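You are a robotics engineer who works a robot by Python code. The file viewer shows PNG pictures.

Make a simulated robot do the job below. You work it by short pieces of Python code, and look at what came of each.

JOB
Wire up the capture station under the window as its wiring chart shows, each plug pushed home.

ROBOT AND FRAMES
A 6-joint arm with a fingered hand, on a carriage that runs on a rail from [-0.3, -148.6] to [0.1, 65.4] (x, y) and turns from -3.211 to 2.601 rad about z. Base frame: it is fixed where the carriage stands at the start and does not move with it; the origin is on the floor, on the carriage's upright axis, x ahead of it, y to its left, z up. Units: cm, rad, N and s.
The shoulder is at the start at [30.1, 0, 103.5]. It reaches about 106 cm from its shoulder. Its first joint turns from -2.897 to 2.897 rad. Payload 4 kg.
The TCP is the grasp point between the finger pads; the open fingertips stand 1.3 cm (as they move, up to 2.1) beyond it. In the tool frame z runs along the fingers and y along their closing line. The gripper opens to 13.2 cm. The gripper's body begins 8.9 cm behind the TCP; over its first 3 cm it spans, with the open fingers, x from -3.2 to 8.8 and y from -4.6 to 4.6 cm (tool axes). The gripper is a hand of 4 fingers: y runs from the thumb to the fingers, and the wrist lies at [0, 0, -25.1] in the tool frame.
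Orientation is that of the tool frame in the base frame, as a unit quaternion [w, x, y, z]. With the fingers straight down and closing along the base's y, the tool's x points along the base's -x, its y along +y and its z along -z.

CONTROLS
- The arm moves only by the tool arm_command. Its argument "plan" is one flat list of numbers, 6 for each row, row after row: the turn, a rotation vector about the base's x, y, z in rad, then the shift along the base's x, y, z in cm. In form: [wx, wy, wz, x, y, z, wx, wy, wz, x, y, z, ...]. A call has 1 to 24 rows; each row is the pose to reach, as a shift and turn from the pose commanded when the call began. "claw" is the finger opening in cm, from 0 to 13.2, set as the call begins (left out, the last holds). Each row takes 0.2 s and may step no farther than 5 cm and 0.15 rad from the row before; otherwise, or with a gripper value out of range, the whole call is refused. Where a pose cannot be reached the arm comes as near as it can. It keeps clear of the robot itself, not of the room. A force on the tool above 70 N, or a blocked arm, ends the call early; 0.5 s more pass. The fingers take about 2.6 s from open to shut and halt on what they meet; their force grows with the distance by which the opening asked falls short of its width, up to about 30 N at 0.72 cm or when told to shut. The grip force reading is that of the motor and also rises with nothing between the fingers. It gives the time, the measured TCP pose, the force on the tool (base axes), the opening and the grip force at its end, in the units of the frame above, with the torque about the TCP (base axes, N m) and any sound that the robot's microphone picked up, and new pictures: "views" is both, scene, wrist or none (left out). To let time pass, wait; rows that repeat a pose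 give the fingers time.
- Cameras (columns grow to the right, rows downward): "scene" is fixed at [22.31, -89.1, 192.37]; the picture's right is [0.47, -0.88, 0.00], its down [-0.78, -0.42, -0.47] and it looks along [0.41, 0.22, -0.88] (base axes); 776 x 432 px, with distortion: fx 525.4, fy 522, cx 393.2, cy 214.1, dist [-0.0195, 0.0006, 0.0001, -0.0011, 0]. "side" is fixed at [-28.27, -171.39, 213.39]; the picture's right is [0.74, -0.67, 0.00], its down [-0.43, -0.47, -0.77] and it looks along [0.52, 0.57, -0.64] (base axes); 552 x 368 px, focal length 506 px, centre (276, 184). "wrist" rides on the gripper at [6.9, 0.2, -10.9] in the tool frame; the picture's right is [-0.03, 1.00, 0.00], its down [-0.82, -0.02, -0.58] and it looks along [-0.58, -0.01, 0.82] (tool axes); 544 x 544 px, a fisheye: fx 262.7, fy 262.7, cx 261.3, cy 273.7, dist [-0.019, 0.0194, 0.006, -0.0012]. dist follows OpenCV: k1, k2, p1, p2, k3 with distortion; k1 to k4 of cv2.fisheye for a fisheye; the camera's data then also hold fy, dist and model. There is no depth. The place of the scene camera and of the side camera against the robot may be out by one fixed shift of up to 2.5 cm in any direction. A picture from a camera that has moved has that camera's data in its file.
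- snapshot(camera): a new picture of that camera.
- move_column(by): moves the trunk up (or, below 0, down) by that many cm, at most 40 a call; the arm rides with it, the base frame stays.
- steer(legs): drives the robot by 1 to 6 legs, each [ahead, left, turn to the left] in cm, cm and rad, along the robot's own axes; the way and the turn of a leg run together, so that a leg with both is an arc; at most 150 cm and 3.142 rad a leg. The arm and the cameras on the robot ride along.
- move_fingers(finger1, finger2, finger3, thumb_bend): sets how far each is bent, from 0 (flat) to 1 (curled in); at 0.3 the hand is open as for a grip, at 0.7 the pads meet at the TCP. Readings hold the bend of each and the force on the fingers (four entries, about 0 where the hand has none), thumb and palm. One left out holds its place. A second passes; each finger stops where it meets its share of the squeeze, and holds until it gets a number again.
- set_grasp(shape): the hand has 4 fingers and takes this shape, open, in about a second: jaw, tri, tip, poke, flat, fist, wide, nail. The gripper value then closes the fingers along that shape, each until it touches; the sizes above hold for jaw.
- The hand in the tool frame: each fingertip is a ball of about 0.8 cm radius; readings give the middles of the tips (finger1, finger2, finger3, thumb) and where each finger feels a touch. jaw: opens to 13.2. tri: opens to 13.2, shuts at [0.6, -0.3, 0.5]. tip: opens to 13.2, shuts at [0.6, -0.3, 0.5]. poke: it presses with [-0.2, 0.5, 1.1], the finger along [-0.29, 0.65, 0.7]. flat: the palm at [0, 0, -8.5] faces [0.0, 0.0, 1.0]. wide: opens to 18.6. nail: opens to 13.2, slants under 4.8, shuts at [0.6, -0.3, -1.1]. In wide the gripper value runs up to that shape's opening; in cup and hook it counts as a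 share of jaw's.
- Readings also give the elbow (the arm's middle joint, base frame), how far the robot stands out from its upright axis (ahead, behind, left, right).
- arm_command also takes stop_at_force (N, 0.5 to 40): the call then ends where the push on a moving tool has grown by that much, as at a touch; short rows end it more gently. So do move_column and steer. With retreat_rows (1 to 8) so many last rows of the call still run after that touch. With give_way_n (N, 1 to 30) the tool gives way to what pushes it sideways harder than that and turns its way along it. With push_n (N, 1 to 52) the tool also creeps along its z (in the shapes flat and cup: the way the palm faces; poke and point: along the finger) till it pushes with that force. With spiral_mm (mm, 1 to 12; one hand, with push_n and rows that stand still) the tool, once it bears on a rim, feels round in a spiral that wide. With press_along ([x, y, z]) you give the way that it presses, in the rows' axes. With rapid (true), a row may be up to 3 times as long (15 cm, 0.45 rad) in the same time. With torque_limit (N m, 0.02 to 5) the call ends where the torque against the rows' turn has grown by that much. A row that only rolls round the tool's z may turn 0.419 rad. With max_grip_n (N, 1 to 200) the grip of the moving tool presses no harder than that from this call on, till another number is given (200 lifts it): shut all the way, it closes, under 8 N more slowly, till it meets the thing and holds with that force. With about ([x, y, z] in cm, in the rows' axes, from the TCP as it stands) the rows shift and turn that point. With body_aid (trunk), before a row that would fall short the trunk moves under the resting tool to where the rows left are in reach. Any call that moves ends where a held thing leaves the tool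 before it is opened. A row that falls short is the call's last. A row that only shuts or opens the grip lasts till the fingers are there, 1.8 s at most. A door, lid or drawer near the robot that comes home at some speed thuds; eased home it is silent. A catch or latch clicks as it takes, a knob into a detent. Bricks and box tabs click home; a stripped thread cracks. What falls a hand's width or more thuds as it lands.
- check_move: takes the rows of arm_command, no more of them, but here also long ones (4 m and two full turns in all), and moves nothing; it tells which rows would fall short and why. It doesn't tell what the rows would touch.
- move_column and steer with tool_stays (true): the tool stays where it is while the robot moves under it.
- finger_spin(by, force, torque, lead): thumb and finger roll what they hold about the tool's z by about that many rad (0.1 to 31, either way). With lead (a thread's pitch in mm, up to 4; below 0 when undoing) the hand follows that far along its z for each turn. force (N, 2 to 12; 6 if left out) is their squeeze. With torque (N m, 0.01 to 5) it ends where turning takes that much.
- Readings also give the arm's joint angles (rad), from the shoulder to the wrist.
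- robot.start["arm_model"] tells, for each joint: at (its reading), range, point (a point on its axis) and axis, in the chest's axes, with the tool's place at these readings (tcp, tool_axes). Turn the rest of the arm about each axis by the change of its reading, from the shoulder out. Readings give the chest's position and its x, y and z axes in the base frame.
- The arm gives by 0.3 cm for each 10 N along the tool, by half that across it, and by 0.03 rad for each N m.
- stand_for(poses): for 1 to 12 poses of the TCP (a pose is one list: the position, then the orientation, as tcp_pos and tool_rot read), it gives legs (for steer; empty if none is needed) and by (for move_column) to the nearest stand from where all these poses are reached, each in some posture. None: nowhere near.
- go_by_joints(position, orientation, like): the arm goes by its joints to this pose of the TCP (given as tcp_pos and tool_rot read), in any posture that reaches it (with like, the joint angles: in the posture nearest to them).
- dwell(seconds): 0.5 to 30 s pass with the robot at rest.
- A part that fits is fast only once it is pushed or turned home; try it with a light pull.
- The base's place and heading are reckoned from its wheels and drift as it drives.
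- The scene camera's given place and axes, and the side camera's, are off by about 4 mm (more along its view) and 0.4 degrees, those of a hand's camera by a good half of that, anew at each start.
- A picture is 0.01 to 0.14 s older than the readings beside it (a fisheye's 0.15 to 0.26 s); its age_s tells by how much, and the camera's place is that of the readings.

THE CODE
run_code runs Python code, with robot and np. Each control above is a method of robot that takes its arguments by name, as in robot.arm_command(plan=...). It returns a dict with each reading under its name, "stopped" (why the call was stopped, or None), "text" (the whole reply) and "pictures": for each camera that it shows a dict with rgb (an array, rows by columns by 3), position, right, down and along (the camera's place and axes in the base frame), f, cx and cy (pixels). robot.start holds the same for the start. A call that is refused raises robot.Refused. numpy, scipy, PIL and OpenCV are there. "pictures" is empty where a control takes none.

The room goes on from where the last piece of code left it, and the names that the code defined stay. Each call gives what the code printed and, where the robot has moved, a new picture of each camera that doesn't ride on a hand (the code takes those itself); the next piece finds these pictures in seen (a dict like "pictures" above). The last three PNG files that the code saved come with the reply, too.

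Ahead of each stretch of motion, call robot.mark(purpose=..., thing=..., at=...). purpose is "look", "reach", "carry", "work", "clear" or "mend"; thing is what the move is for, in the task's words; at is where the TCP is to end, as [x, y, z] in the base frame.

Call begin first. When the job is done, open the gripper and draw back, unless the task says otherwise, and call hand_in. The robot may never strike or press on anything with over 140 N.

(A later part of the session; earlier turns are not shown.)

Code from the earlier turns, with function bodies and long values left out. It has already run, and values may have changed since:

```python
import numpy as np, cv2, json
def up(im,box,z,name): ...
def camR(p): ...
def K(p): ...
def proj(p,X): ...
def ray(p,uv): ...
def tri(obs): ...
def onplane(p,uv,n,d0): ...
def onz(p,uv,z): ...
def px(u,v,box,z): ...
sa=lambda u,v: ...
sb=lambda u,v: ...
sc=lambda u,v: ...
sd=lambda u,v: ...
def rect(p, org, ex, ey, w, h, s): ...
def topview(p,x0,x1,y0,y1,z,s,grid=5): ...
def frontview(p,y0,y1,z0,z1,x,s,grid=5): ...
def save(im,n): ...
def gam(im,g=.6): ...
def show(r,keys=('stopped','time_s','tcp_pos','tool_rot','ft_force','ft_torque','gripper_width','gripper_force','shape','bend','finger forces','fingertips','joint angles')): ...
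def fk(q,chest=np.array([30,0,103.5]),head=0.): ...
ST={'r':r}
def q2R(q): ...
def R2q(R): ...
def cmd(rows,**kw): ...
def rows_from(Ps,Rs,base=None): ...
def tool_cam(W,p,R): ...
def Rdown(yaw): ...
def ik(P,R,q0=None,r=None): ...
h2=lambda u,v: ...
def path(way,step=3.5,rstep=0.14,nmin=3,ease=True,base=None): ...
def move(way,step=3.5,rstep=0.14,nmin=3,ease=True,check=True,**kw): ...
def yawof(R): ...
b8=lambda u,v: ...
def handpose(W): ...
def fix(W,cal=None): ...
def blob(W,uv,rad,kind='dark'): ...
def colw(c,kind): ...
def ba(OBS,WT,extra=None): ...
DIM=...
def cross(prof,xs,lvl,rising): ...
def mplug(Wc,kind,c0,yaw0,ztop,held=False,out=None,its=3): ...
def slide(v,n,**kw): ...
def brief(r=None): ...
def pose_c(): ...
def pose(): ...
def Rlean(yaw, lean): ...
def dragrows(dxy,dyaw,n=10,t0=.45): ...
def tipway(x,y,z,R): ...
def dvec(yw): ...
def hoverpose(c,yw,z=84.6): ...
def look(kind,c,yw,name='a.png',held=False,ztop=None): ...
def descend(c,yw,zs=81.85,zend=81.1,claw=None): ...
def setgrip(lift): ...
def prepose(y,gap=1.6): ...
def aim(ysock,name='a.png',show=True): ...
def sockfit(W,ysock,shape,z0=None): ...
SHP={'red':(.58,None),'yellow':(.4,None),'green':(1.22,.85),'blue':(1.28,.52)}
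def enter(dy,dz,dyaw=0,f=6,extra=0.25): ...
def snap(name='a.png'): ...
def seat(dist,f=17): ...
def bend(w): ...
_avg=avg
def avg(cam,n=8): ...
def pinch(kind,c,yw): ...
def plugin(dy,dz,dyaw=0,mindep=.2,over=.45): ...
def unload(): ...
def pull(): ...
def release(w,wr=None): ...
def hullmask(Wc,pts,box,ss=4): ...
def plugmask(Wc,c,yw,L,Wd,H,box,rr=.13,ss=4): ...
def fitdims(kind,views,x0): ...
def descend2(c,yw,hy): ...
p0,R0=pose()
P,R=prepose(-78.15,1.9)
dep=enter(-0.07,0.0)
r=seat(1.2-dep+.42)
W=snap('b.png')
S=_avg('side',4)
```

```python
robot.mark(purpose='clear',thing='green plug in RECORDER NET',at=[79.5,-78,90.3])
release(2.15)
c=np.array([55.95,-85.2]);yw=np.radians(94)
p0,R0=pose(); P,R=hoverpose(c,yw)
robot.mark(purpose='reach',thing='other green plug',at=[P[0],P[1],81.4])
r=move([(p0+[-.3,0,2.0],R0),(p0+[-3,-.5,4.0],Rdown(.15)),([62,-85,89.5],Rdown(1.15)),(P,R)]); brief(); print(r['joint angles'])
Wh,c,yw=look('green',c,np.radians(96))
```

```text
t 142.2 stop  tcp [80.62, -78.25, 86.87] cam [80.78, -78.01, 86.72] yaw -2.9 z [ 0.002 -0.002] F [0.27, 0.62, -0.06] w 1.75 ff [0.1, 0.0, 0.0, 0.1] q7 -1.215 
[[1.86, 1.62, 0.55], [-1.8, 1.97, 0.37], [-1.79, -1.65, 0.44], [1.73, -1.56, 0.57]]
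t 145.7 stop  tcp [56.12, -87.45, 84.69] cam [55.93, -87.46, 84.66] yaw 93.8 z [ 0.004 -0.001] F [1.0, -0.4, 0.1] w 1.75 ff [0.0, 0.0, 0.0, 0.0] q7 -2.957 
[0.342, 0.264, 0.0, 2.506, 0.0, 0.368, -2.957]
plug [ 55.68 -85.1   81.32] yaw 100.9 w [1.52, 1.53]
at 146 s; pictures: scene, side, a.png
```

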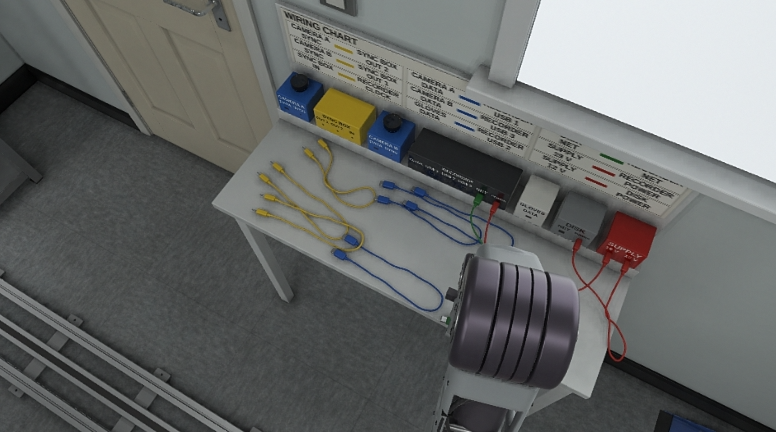

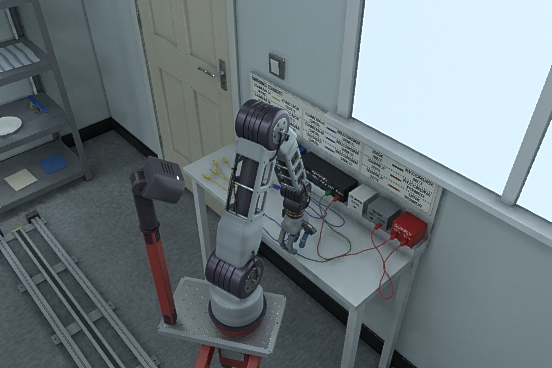

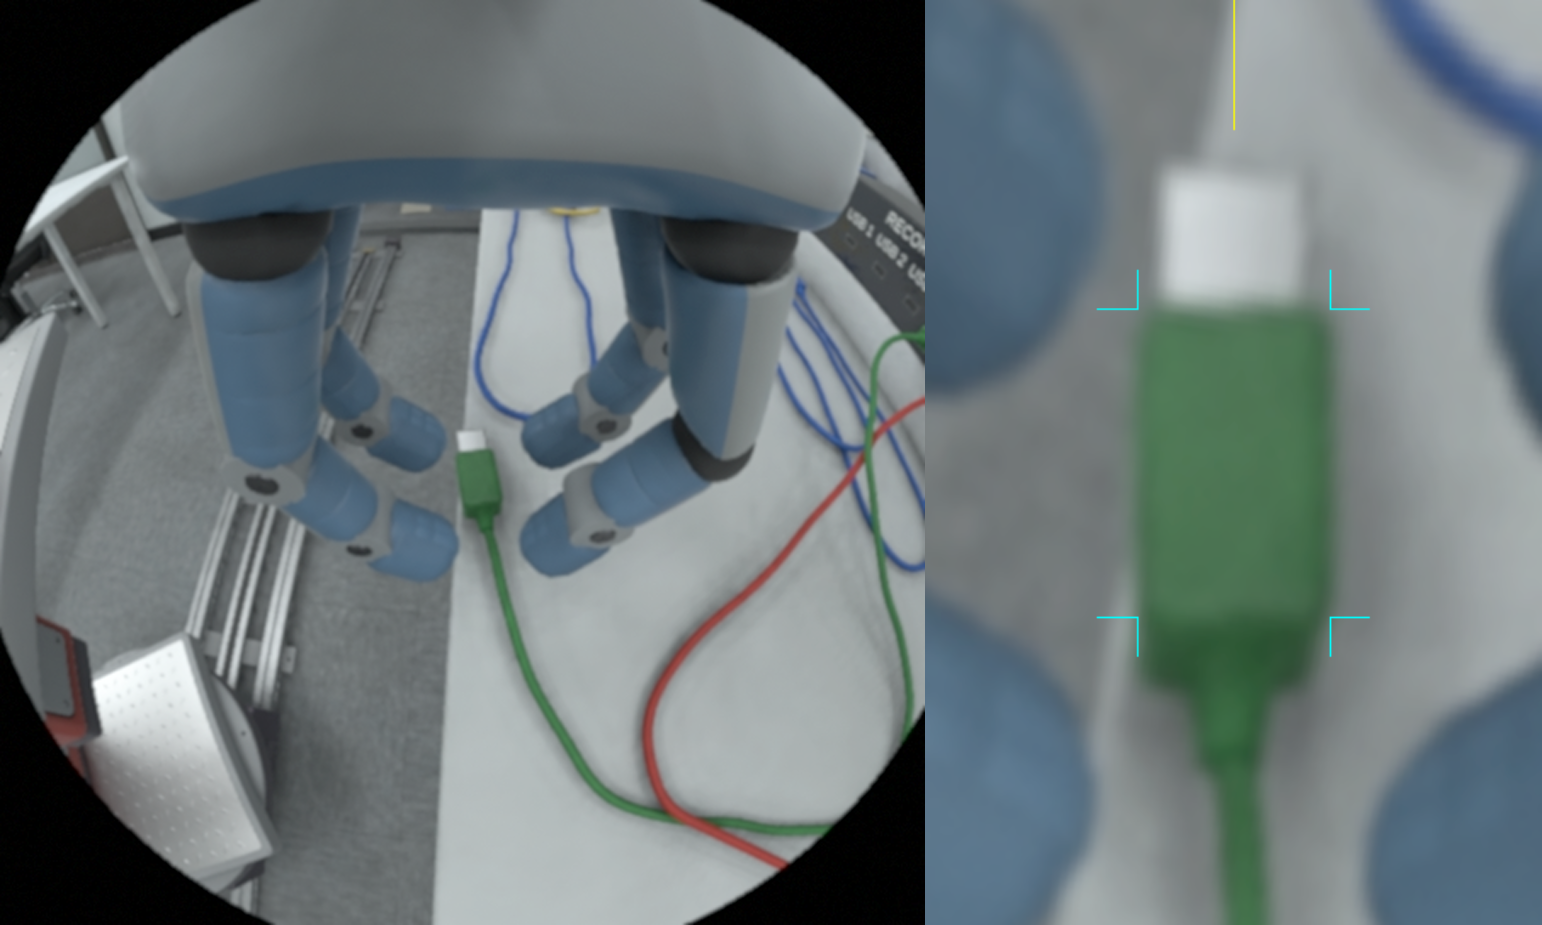

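```python
BACK=2.1
r=descend2(c+np.array([.12,0,0]),yw,np.radians(95.5)); unload(); ok=pinch('green',c,yw); print(ok)
```

```text
t 148.8 stop stopped in row 13: the force on the tool changed by as much  tcp [56.03, -87.24, 81.42] cam [56.09, -87.12, 81.39] yaw 95.6 z [-0.001  0.001] F [0.4, 1.5, 1.4] w 1.72 ff [0.0, 0.0, 1.4, 0.1] q7 -2.972 
touch [None, None, [-1.9, -1.81, 1.48], None]
t 149.2 stop  tcp [56.03, -87.24, 81.44] cam [56.08, -87.12, 81.42] yaw 95.6 z [-0.001  0.001] F [0.5, 0.9, -0.1] w 1.72 ff [0.1, 0.1, 0.3, 0.0] q7 -2.972 
t 150.1 stop  tcp [56.03, -87.24, 81.42] cam [56.09, -87.11, 81.38] yaw 95.6 z [-0.003 -0.   ] F [0.18, 0.27, -0.04] w 1.72 ff [0.0, 9.5, 9.5, 0.0] q7 -2.971 
[[1.86, 1.62, 0.55], [-1.79, 1.14, 0.27], [-1.85, -1.45, 0.4], [1.73, -1.56, 0.57]] [None, [-1.95, 0.72, 0.3], [-1.76, -0.95, 0.35], None]
before [-2.14  0.02  0.1 ] dyaw 5.3 after [-2.3  -0.07  0.1 ] dyaw 3.7 [1.49, 1.46]
zpick 81.41 lift 0.17
grip [-2.13 -0.06 -0.08] zaxis 0.58 dyaw 3.4
True
at 150 s; pictures: scene, side, c.png
```

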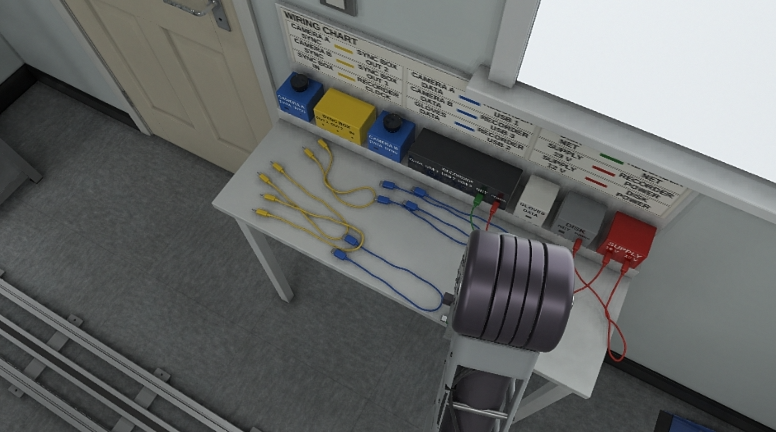

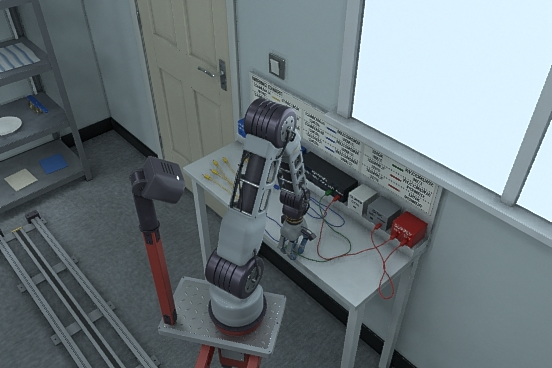

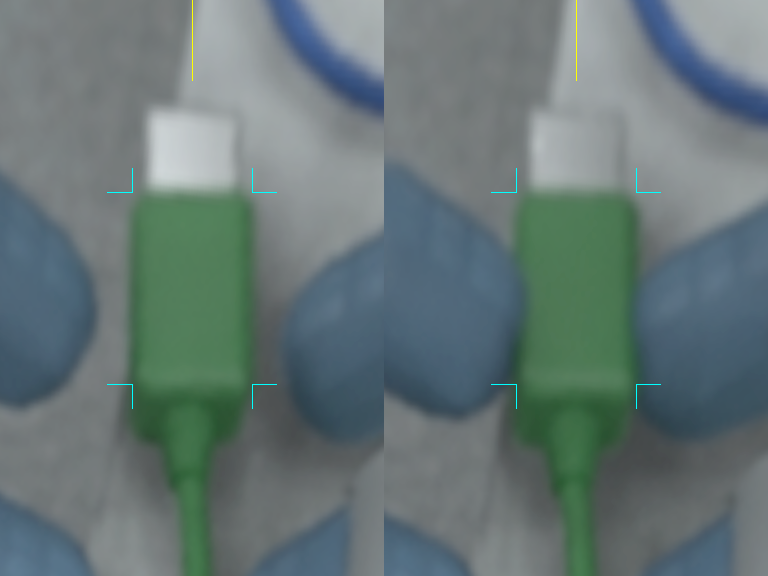

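```python
p0,R0=pose(); P,R=prepose(-97.93,1.9)
robot.mark(purpose='carry',thing='green plug to DISK NET',at=[P[0]+3.1,P[1],P[2]])
r=move([(p0+[.8,-.2,3],Rdown(1.58)),([65,-92.5,89.5],Rdown(.85)),([75,-97.3,89.3],Rdown(.08)),(P,R)],rstep=.125); brief()
W=aim(-97.93); ys,zs=sockfit(W,-97.93,SHP['green'])
```

```text
t 153.6 stop  tcp [78.2, -97.61, 86.82] cam [78.26, -97.6, 86.63] yaw -3.6 z [ 0.006 -0.002] F [-0.4, -0.9, -0.6] w 1.72 ff [0.1, 10.4, 10.3, 0.0] q7 -1.546 
in tool [-2.2  -0.09 -0.06] was [-2.13 -0.06 -0.08] plug yaw -1.6 [1.44, 1.45]
tip [ 82.82 -97.9   86.14] hand [ 78.23 -97.6   86.73] [ 78.23 -97.6   86.73]
socket y -97.97 z(on XF) 86.26 score 2336
at 154 s; pictures: scene, side, a.png, b.png
```

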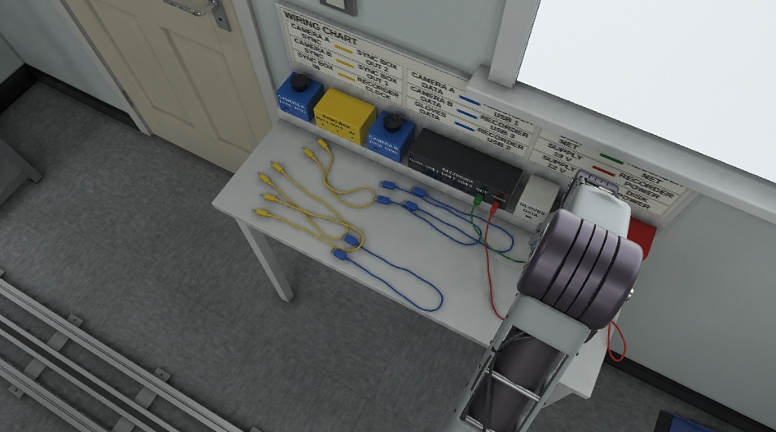

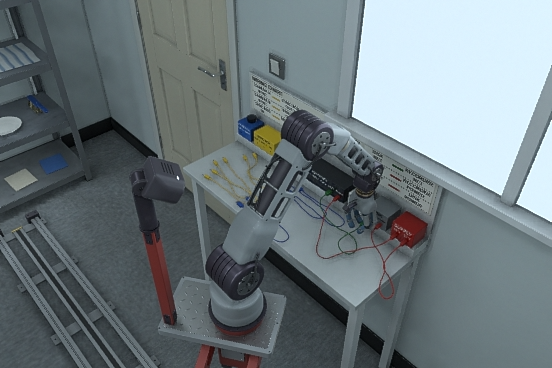

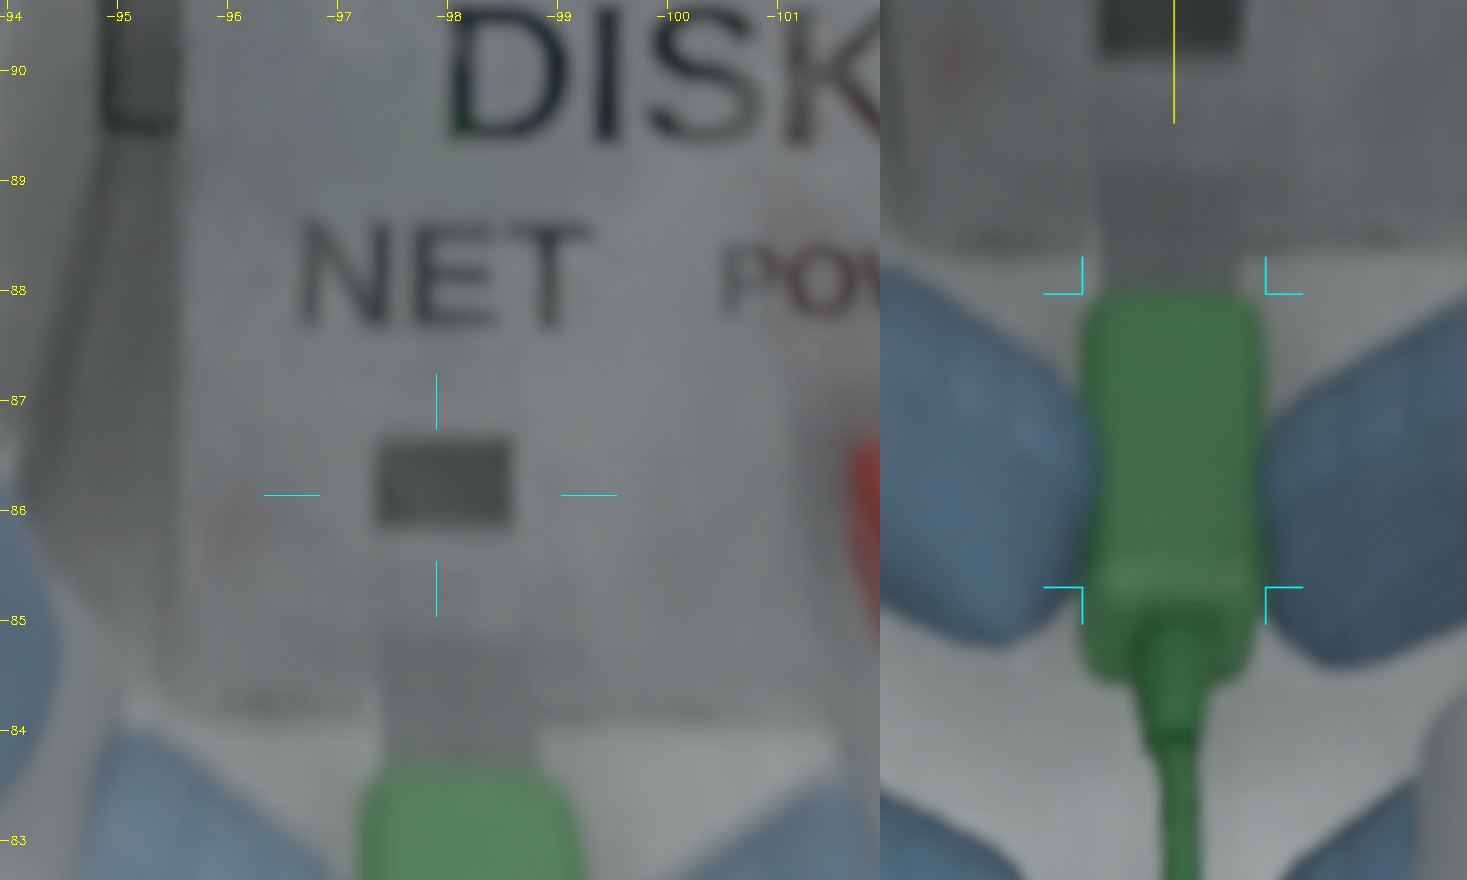

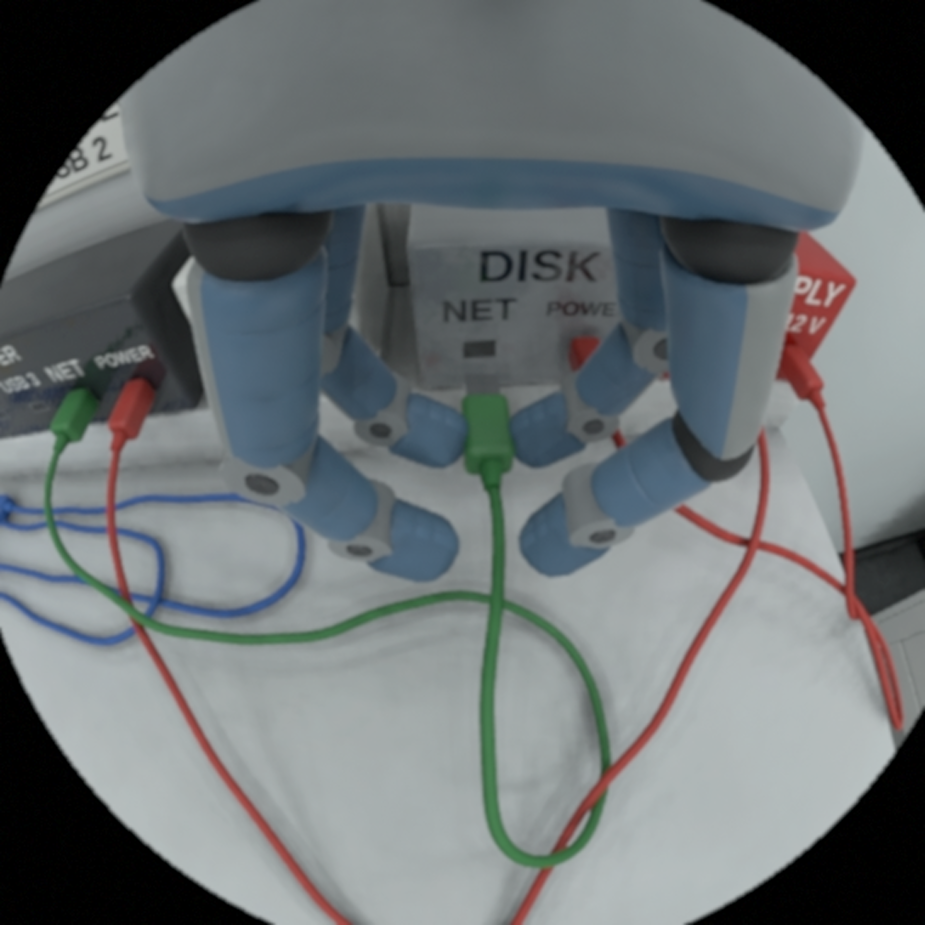

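```python
robot.mark(purpose='work',thing='green plug into DISK NET',at=[81.2,-97.7,86.75])
ok=plugin(-0.08,0.0,np.radians(1.2),mindep=.35,over=.42); print(ok)
```

```text
t 156.9 stop stopped in row 14: the force on the tool changed by as much  tcp [80.55, -97.94, 86.87] cam [80.71, -97.76, 86.64] yaw -2.3 z [ 0.002 -0.002] F [-0.9, 0.2, -0.4] w 1.72 ff [0.1, 10.8, 10.0, 0.0] q7 -1.569 
gap was 1.83 depth 0.57 of 1.20
t 159.4 stop  tcp [81.22, -97.78, 86.71] cam [81.25, -97.9, 86.81] yaw -2.4 z [-0.002  0.   ] F [-11.6, 2.0, 0.8] w 1.72 ff [0.0, 11.1, 9.6, 0.0] q7 -1.569 HEARD snap
depth 1.18 [-11.6, 2.0, 0.8]
t 160.4 stop  tcp [81.08, -97.83, 86.79] cam [81.06, -97.81, 86.8] yaw -2.4 z [ 0.006 -0.002] F [2.45, 0.02, -0.59] w 1.72 ff [0.0, 10.3, 9.4, 0.0] q7 -1.567 
True
at 160 s; pictures: scene, side, a.png, b.png
```

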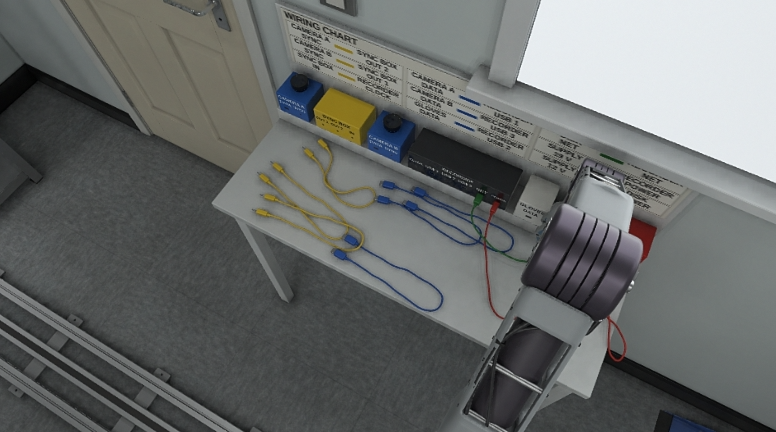

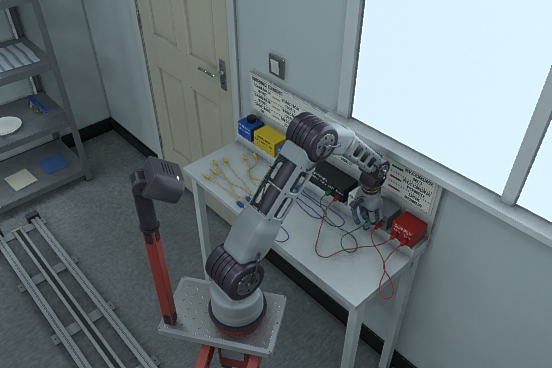

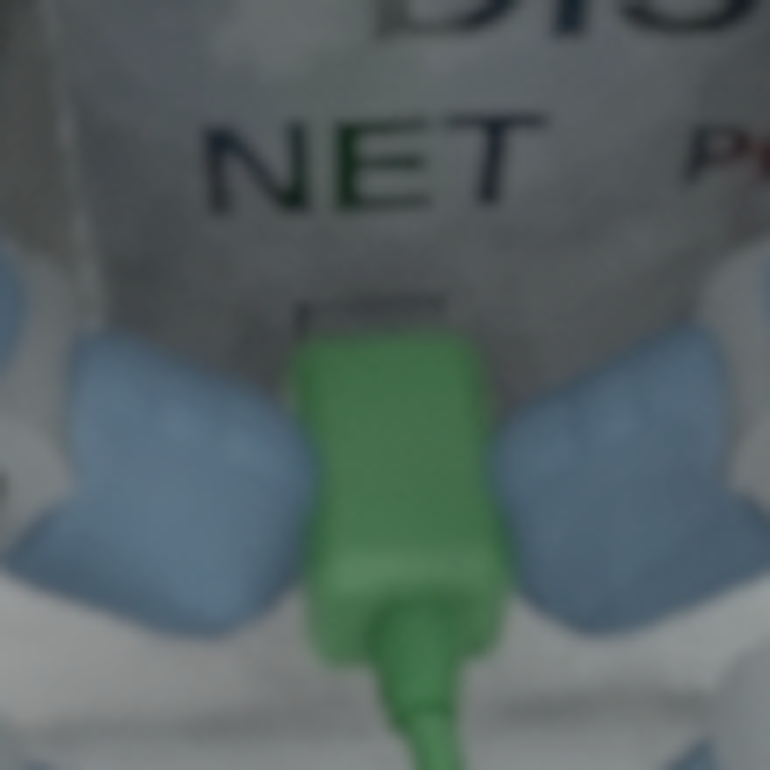

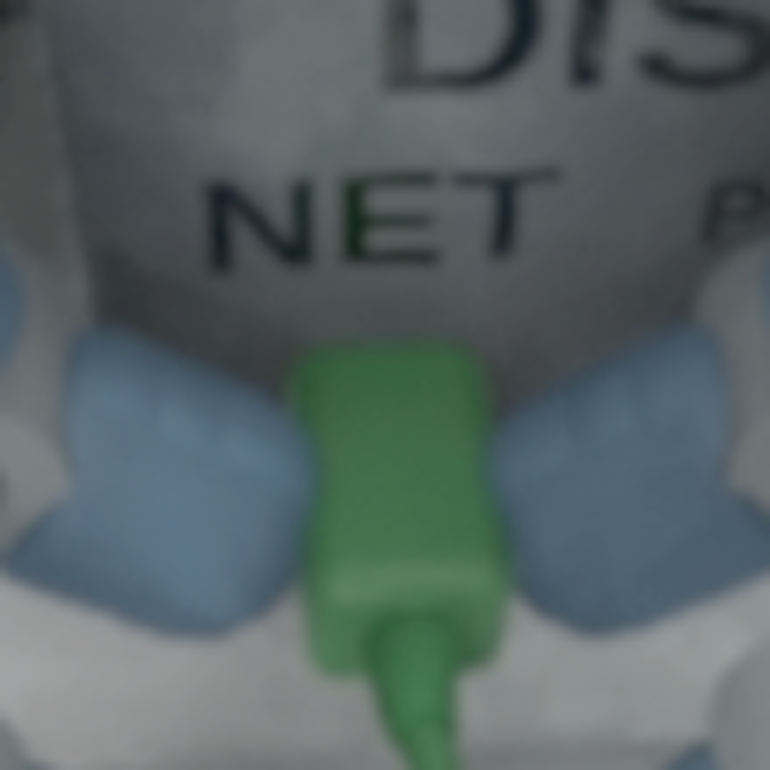

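```python
robot.mark(purpose='clear',thing='green plug in DISK NET',at=[79.5,-97.5,90.3])
release(2.2)
S=_avg('scene',6); save(topview(S,66,88,-80,-44,83.3,40,1),'b.png')
c=np.array([75.3,-57.7]);yw=np.radians(98); BACK=2.2
p0,R0=pose(); P,R=hoverpose(c,yw,85.0)
robot.mark(purpose='reach',thing='blue cable plug',at=[P[0],P[1],81.4])
r=move([(p0+[-.3,0,2.0],R0),(p0+[-2.5,3,4.0],Rdown(.1)),([75.5,-76,91],Rdown(1.0)),([75.6,-62,88.5],Rdown(1.62)),(P,R)]); brief()
Wh,c,yw=look('blue',c,yw)
save(topview(fix(Wh),70,86,-70,-50,80.6,60,1),'c.png')
```

```text
t 161.7 stop  tcp [80.92, -97.86, 86.74] cam [81.08, -97.8, 86.64] yaw -2.4 z [ 0.006 -0.002] F [0.68, 0.47, 0.18] w 1.68 ff [0.1, 0.1, 0.0, 0.0] q7 -1.567 
[[1.86, 1.62, 0.55], [-1.88, 2.08, 0.31], [-1.87, -1.58, 0.5], [1.73, -1.56, 0.57]]
t 165.6 stop  tcp [75.66, -59.74, 85.21] cam [75.59, -59.75, 85.04] yaw 98.0 z [0.001 0.002] F [0.1, 0.2, -0.2] w 1.68 ff [0.0, 0.0, 0.0, 0.0] q7 -2.669 
plug [ 75.41 -57.03  81.  ] yaw 101.8 w [1.65, 1.66]
at 166 s; pictures: scene, side, b.png, a.png, c.png
```

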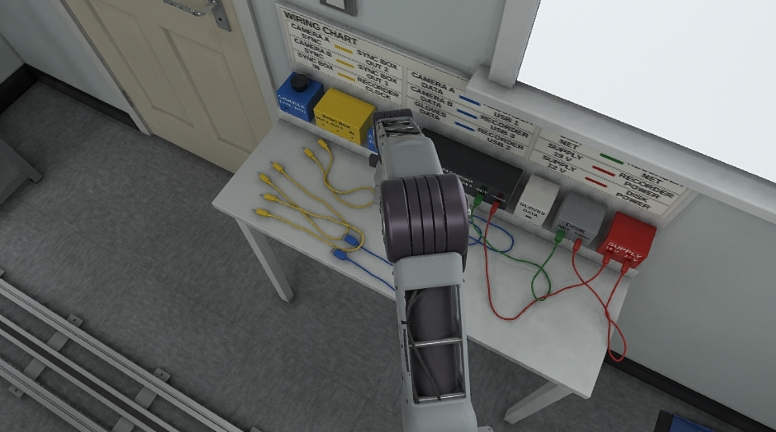

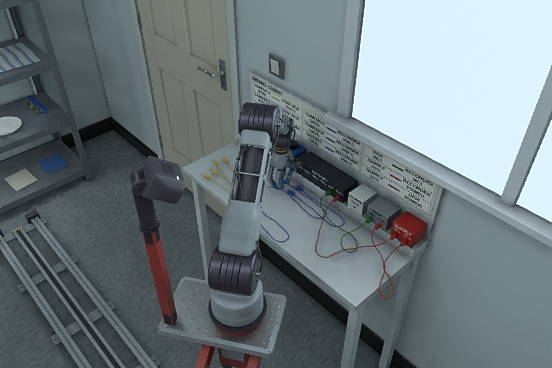

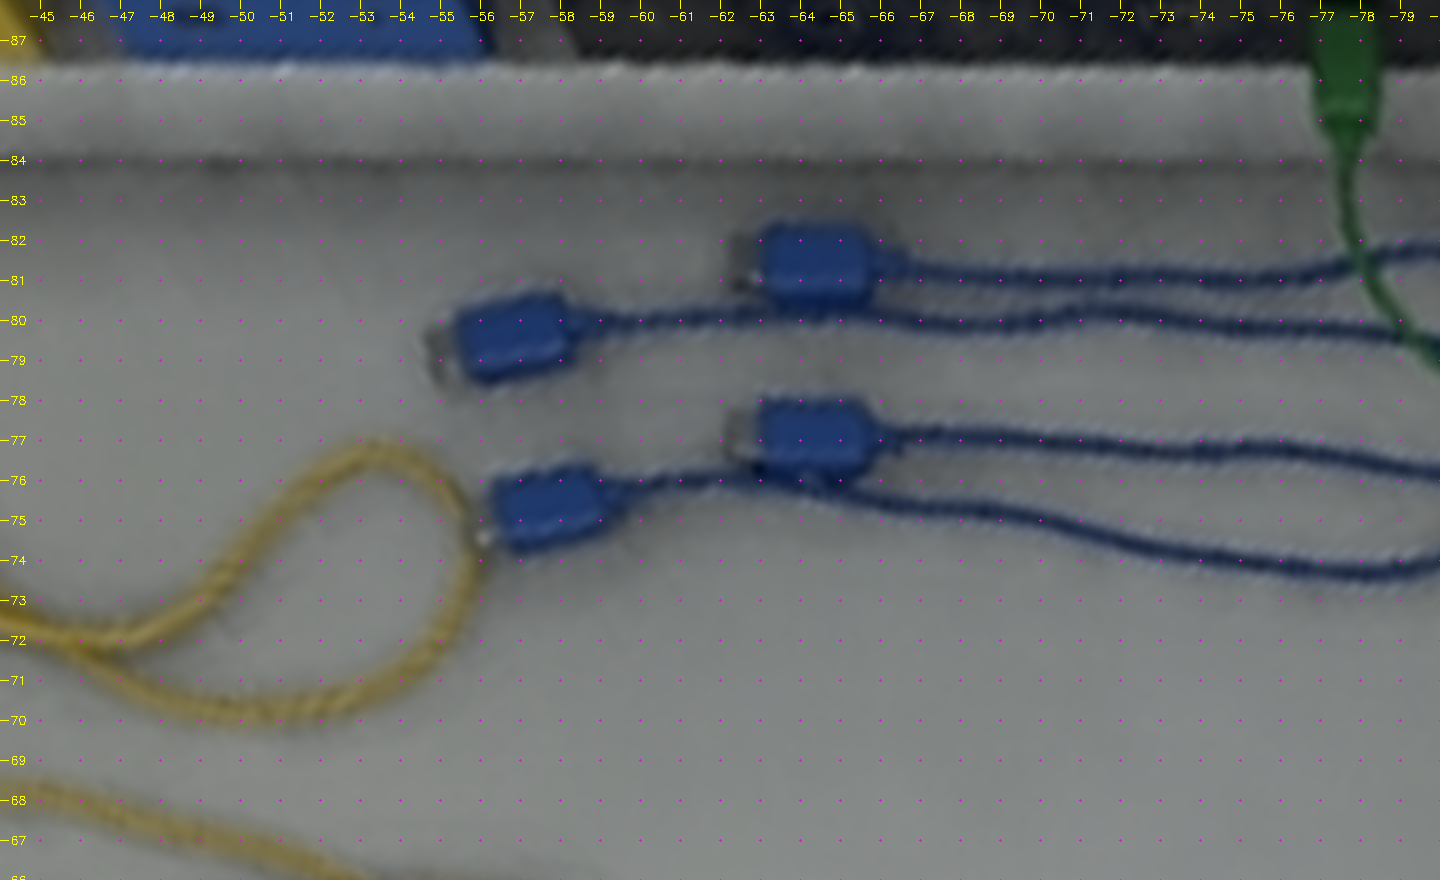

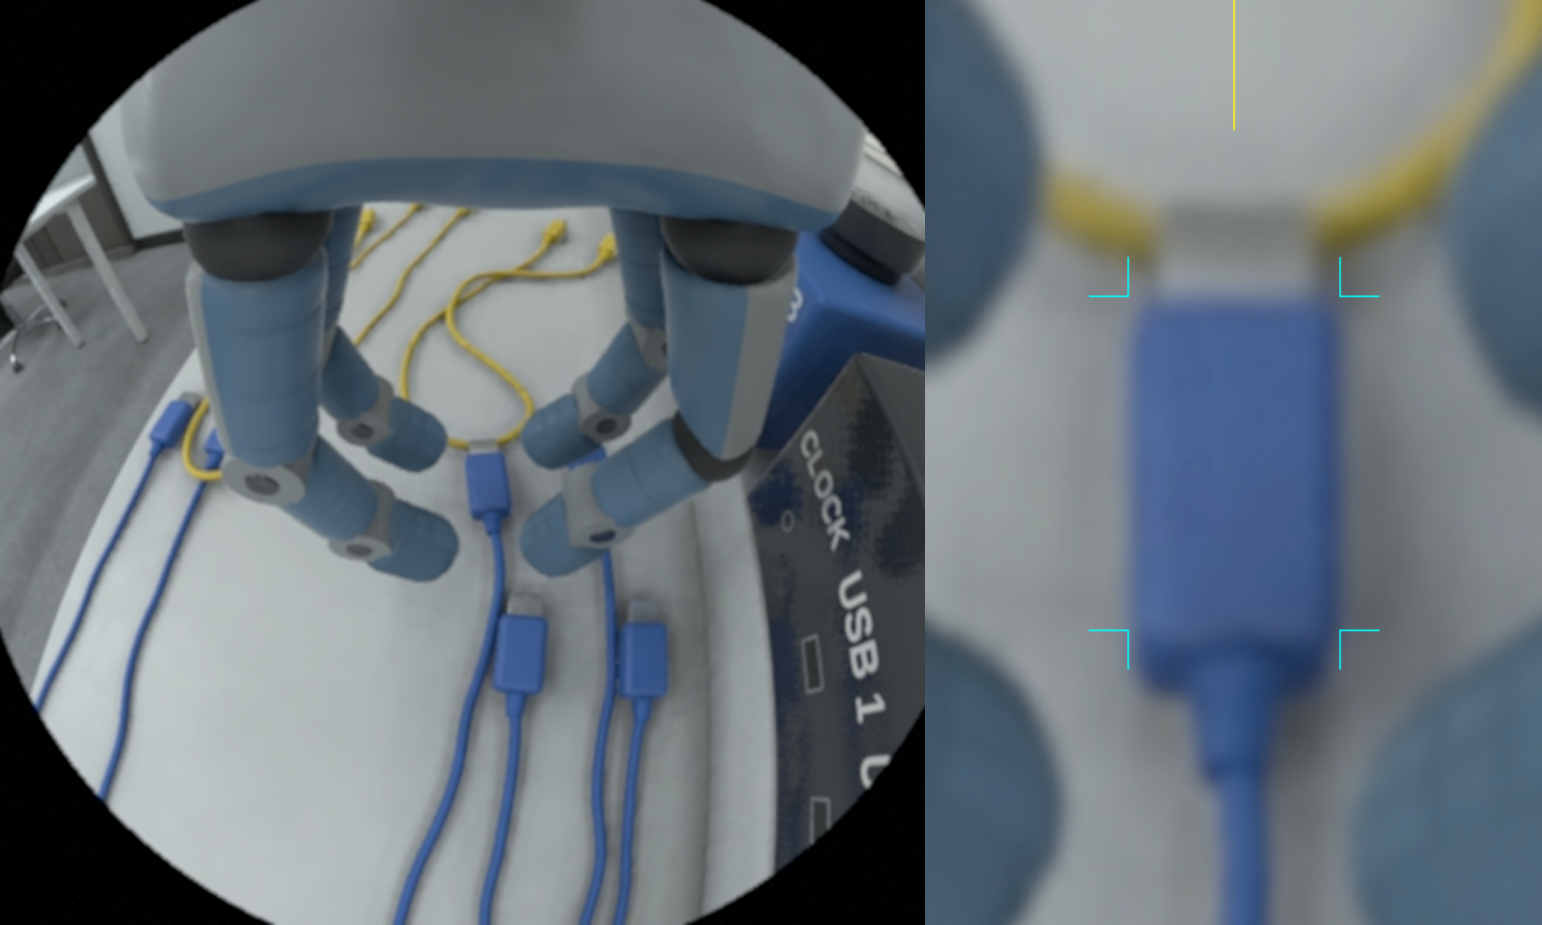

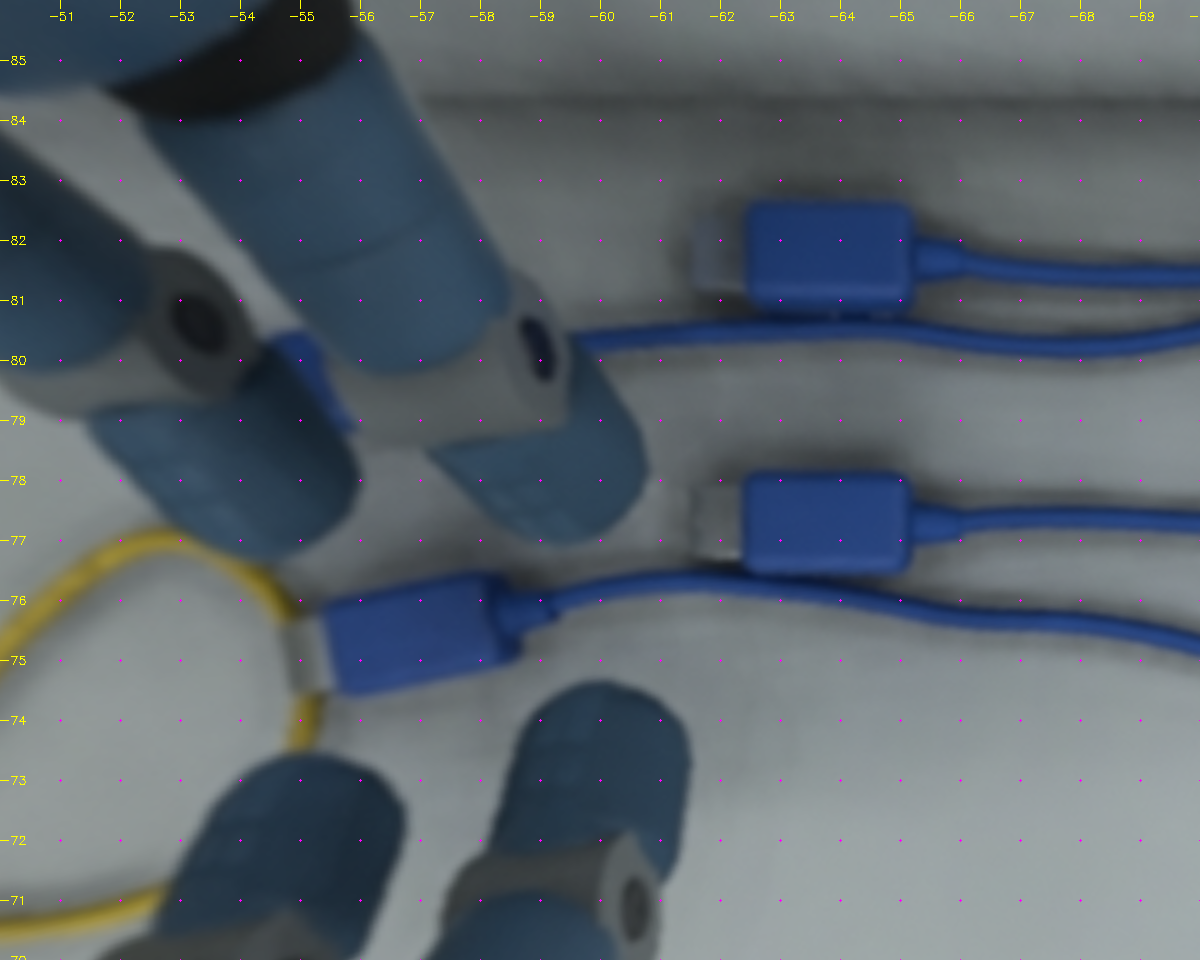

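```python
Wb1=Wh
cB3=onz(fix(Wh),px(544*1.7-1-171,544*1.7-1-422,(0,0),1.7),80.45)[0]; print(cB3)
v1=fitdims('blue',[(Wh,[75.41,-57.03],np.radians(101.8)),(Wh,cB3[:2],np.radians(87)),(Wh,[77.25,-63.8],np.radians(90))],[2.6,1.6,.9])
save(np.hstack(v1),'a.png')
```

```text
[ 57.56518445 -55.06942918  80.45      ]
blue [ 2.73  1.6   0.82  0.05  0.07  0.01  0.01 -0.08  0.13  0.07  0.01 -0.02]
at 166 s; pictures: a.png
```

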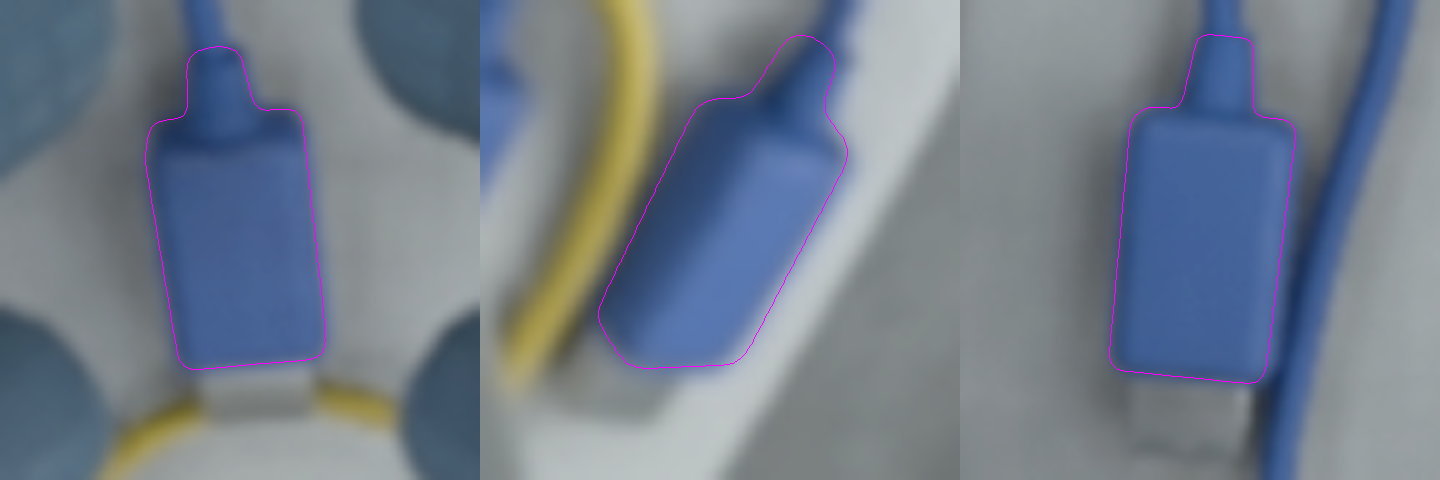

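```python
DIM['blue'].update(L=2.7,W=1.62,H=0.88,pin=0.9); print(ST['r']['fingertips'])
c,yw,ws=mplug(fix(Wh),'blue',c,yw,80.88); print(c,np.degrees(yw),ws)
BACK=2.15
r=descend(c,yw); unload(); ok=pinch('blue',c,yw); print(ok)
```

```text
[[1.86, 1.62, 0.55], [-1.78, 2.06, 0.48], [-1.8, -1.89, 0.49], [1.73, -1.56, 0.57]]
[ 75.41178466 -56.99504863  80.88      ] 101.85644458211529 (np.float64(1.67), np.float64(1.67))
t 168.9 stop stopped in row 14: the force on the tool changed by as much  tcp [75.99, -59.27, 81.66] cam [75.97, -59.24, 81.36] yaw 101.8 z [0. 0.] F [-0.6, -0.9, 2.1] w 1.76 ff [0.7, 0.0, 1.3, 0.1] q7 -2.731 
touch [[1.9, 1.55, 1.52], None, [-1.82, -1.92, 1.48], None]
t 169.7 stop stopped in row 1: the held thing left the tool; the commande tcp [75.99, -59.27, 81.64] cam [75.97, -59.24, 81.32] yaw 101.8 z [0. 0.] F [0.5, -0.8, -0.8] w 1.76 ff [0.0, 0.1, 0.1, 0.1] q7 -2.73 
t 170.6 stop  tcp [75.99, -59.27, 81.64] cam [75.98, -59.24, 81.32] yaw 101.8 z [0. 0.] F [0.19, -0.17, -0.02] w 1.65 ff [0.0, 9.8, 9.7, 0.1] q7 -2.73 
[[1.73, 1.43, 0.53], [-1.73, 1.32, 0.29], [-1.79, -1.38, 0.24], [1.73, -1.56, 0.57]] [None, [-1.82, 0.77, 0.21], [-1.82, -0.88, 0.3], None]
before [-2.16  0.    0.6 ] dyaw 0.3 after [-2.37 -0.07  0.6 ] dyaw -0.3 [1.65, 1.68]
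zpick 81.48 lift 0.22
grip [-2.16 -0.06  0.38] zaxis 0.82 dyaw -0.3
True
at 171 s; pictures: scene, side, c.png
```

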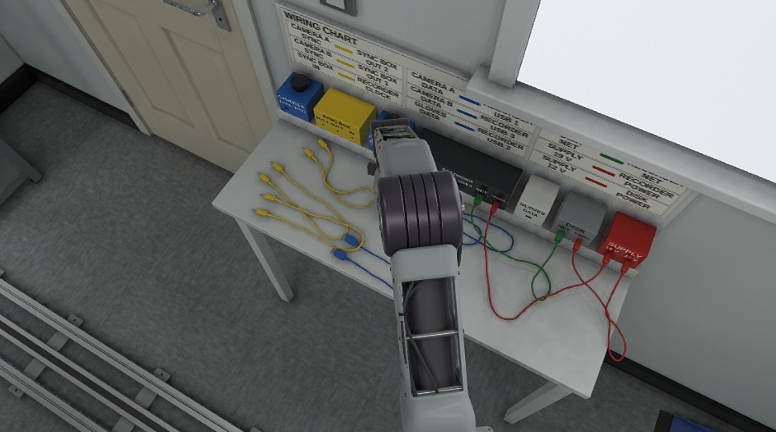

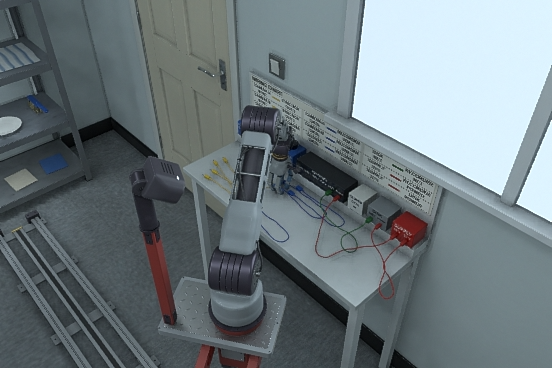

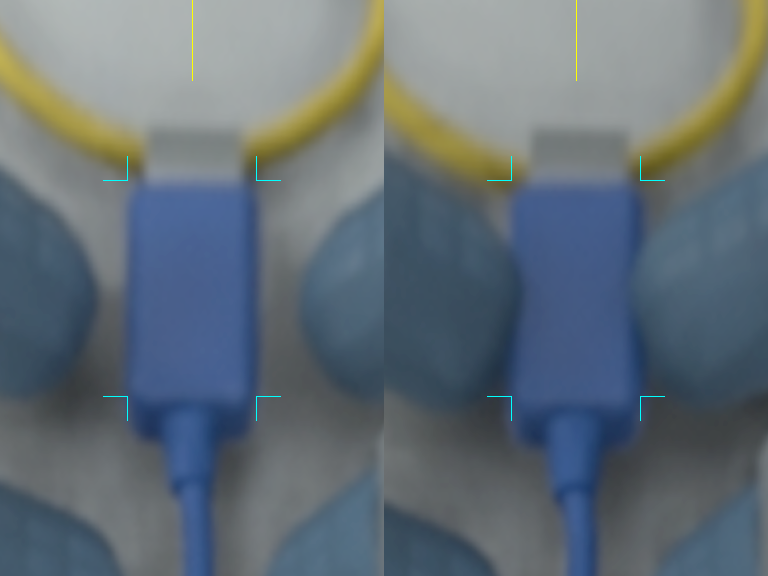

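```python
p0,R0=pose(); P,R=prepose(-50.7,1.9)
robot.mark(purpose='carry',thing='blue plug to CAMERA B DATA',at=[P[0]+2.8,P[1],P[2]])
r=move([(p0+[-.6,.3,2.5],Rdown(1.7)),([72,-55,86.3],Rdown(.9)),([74.5,-51.2,87],Rdown(.15)),(P,R)],rstep=.125); brief()
W=aim(-50.7); ys,zs=sockfit(W,-50.7,SHP['blue'])
```

```text
t 174.1 stop  tcp [78.23, -50.64, 86.88] cam [78.38, -50.65, 86.89] yaw 0.2 z [0.002 0.002] F [-0.2, 0.1, -0.4] w 1.65 ff [0.1, 9.8, 10.0, 0.0] q7 -0.876 
in tool [-2.16 -0.08  0.38] was [-2.16 -0.06  0.38] plug yaw -0.3 [1.57, 1.6]
tip [ 82.71 -50.72  86.08] hand [ 78.3  -50.63  86.9 ] [ 78.3  -50.63  86.9 ]
socket y -50.48 z(on XF) 86.24 score 1792
at 175 s; pictures: scene, side, a.png, b.png
```

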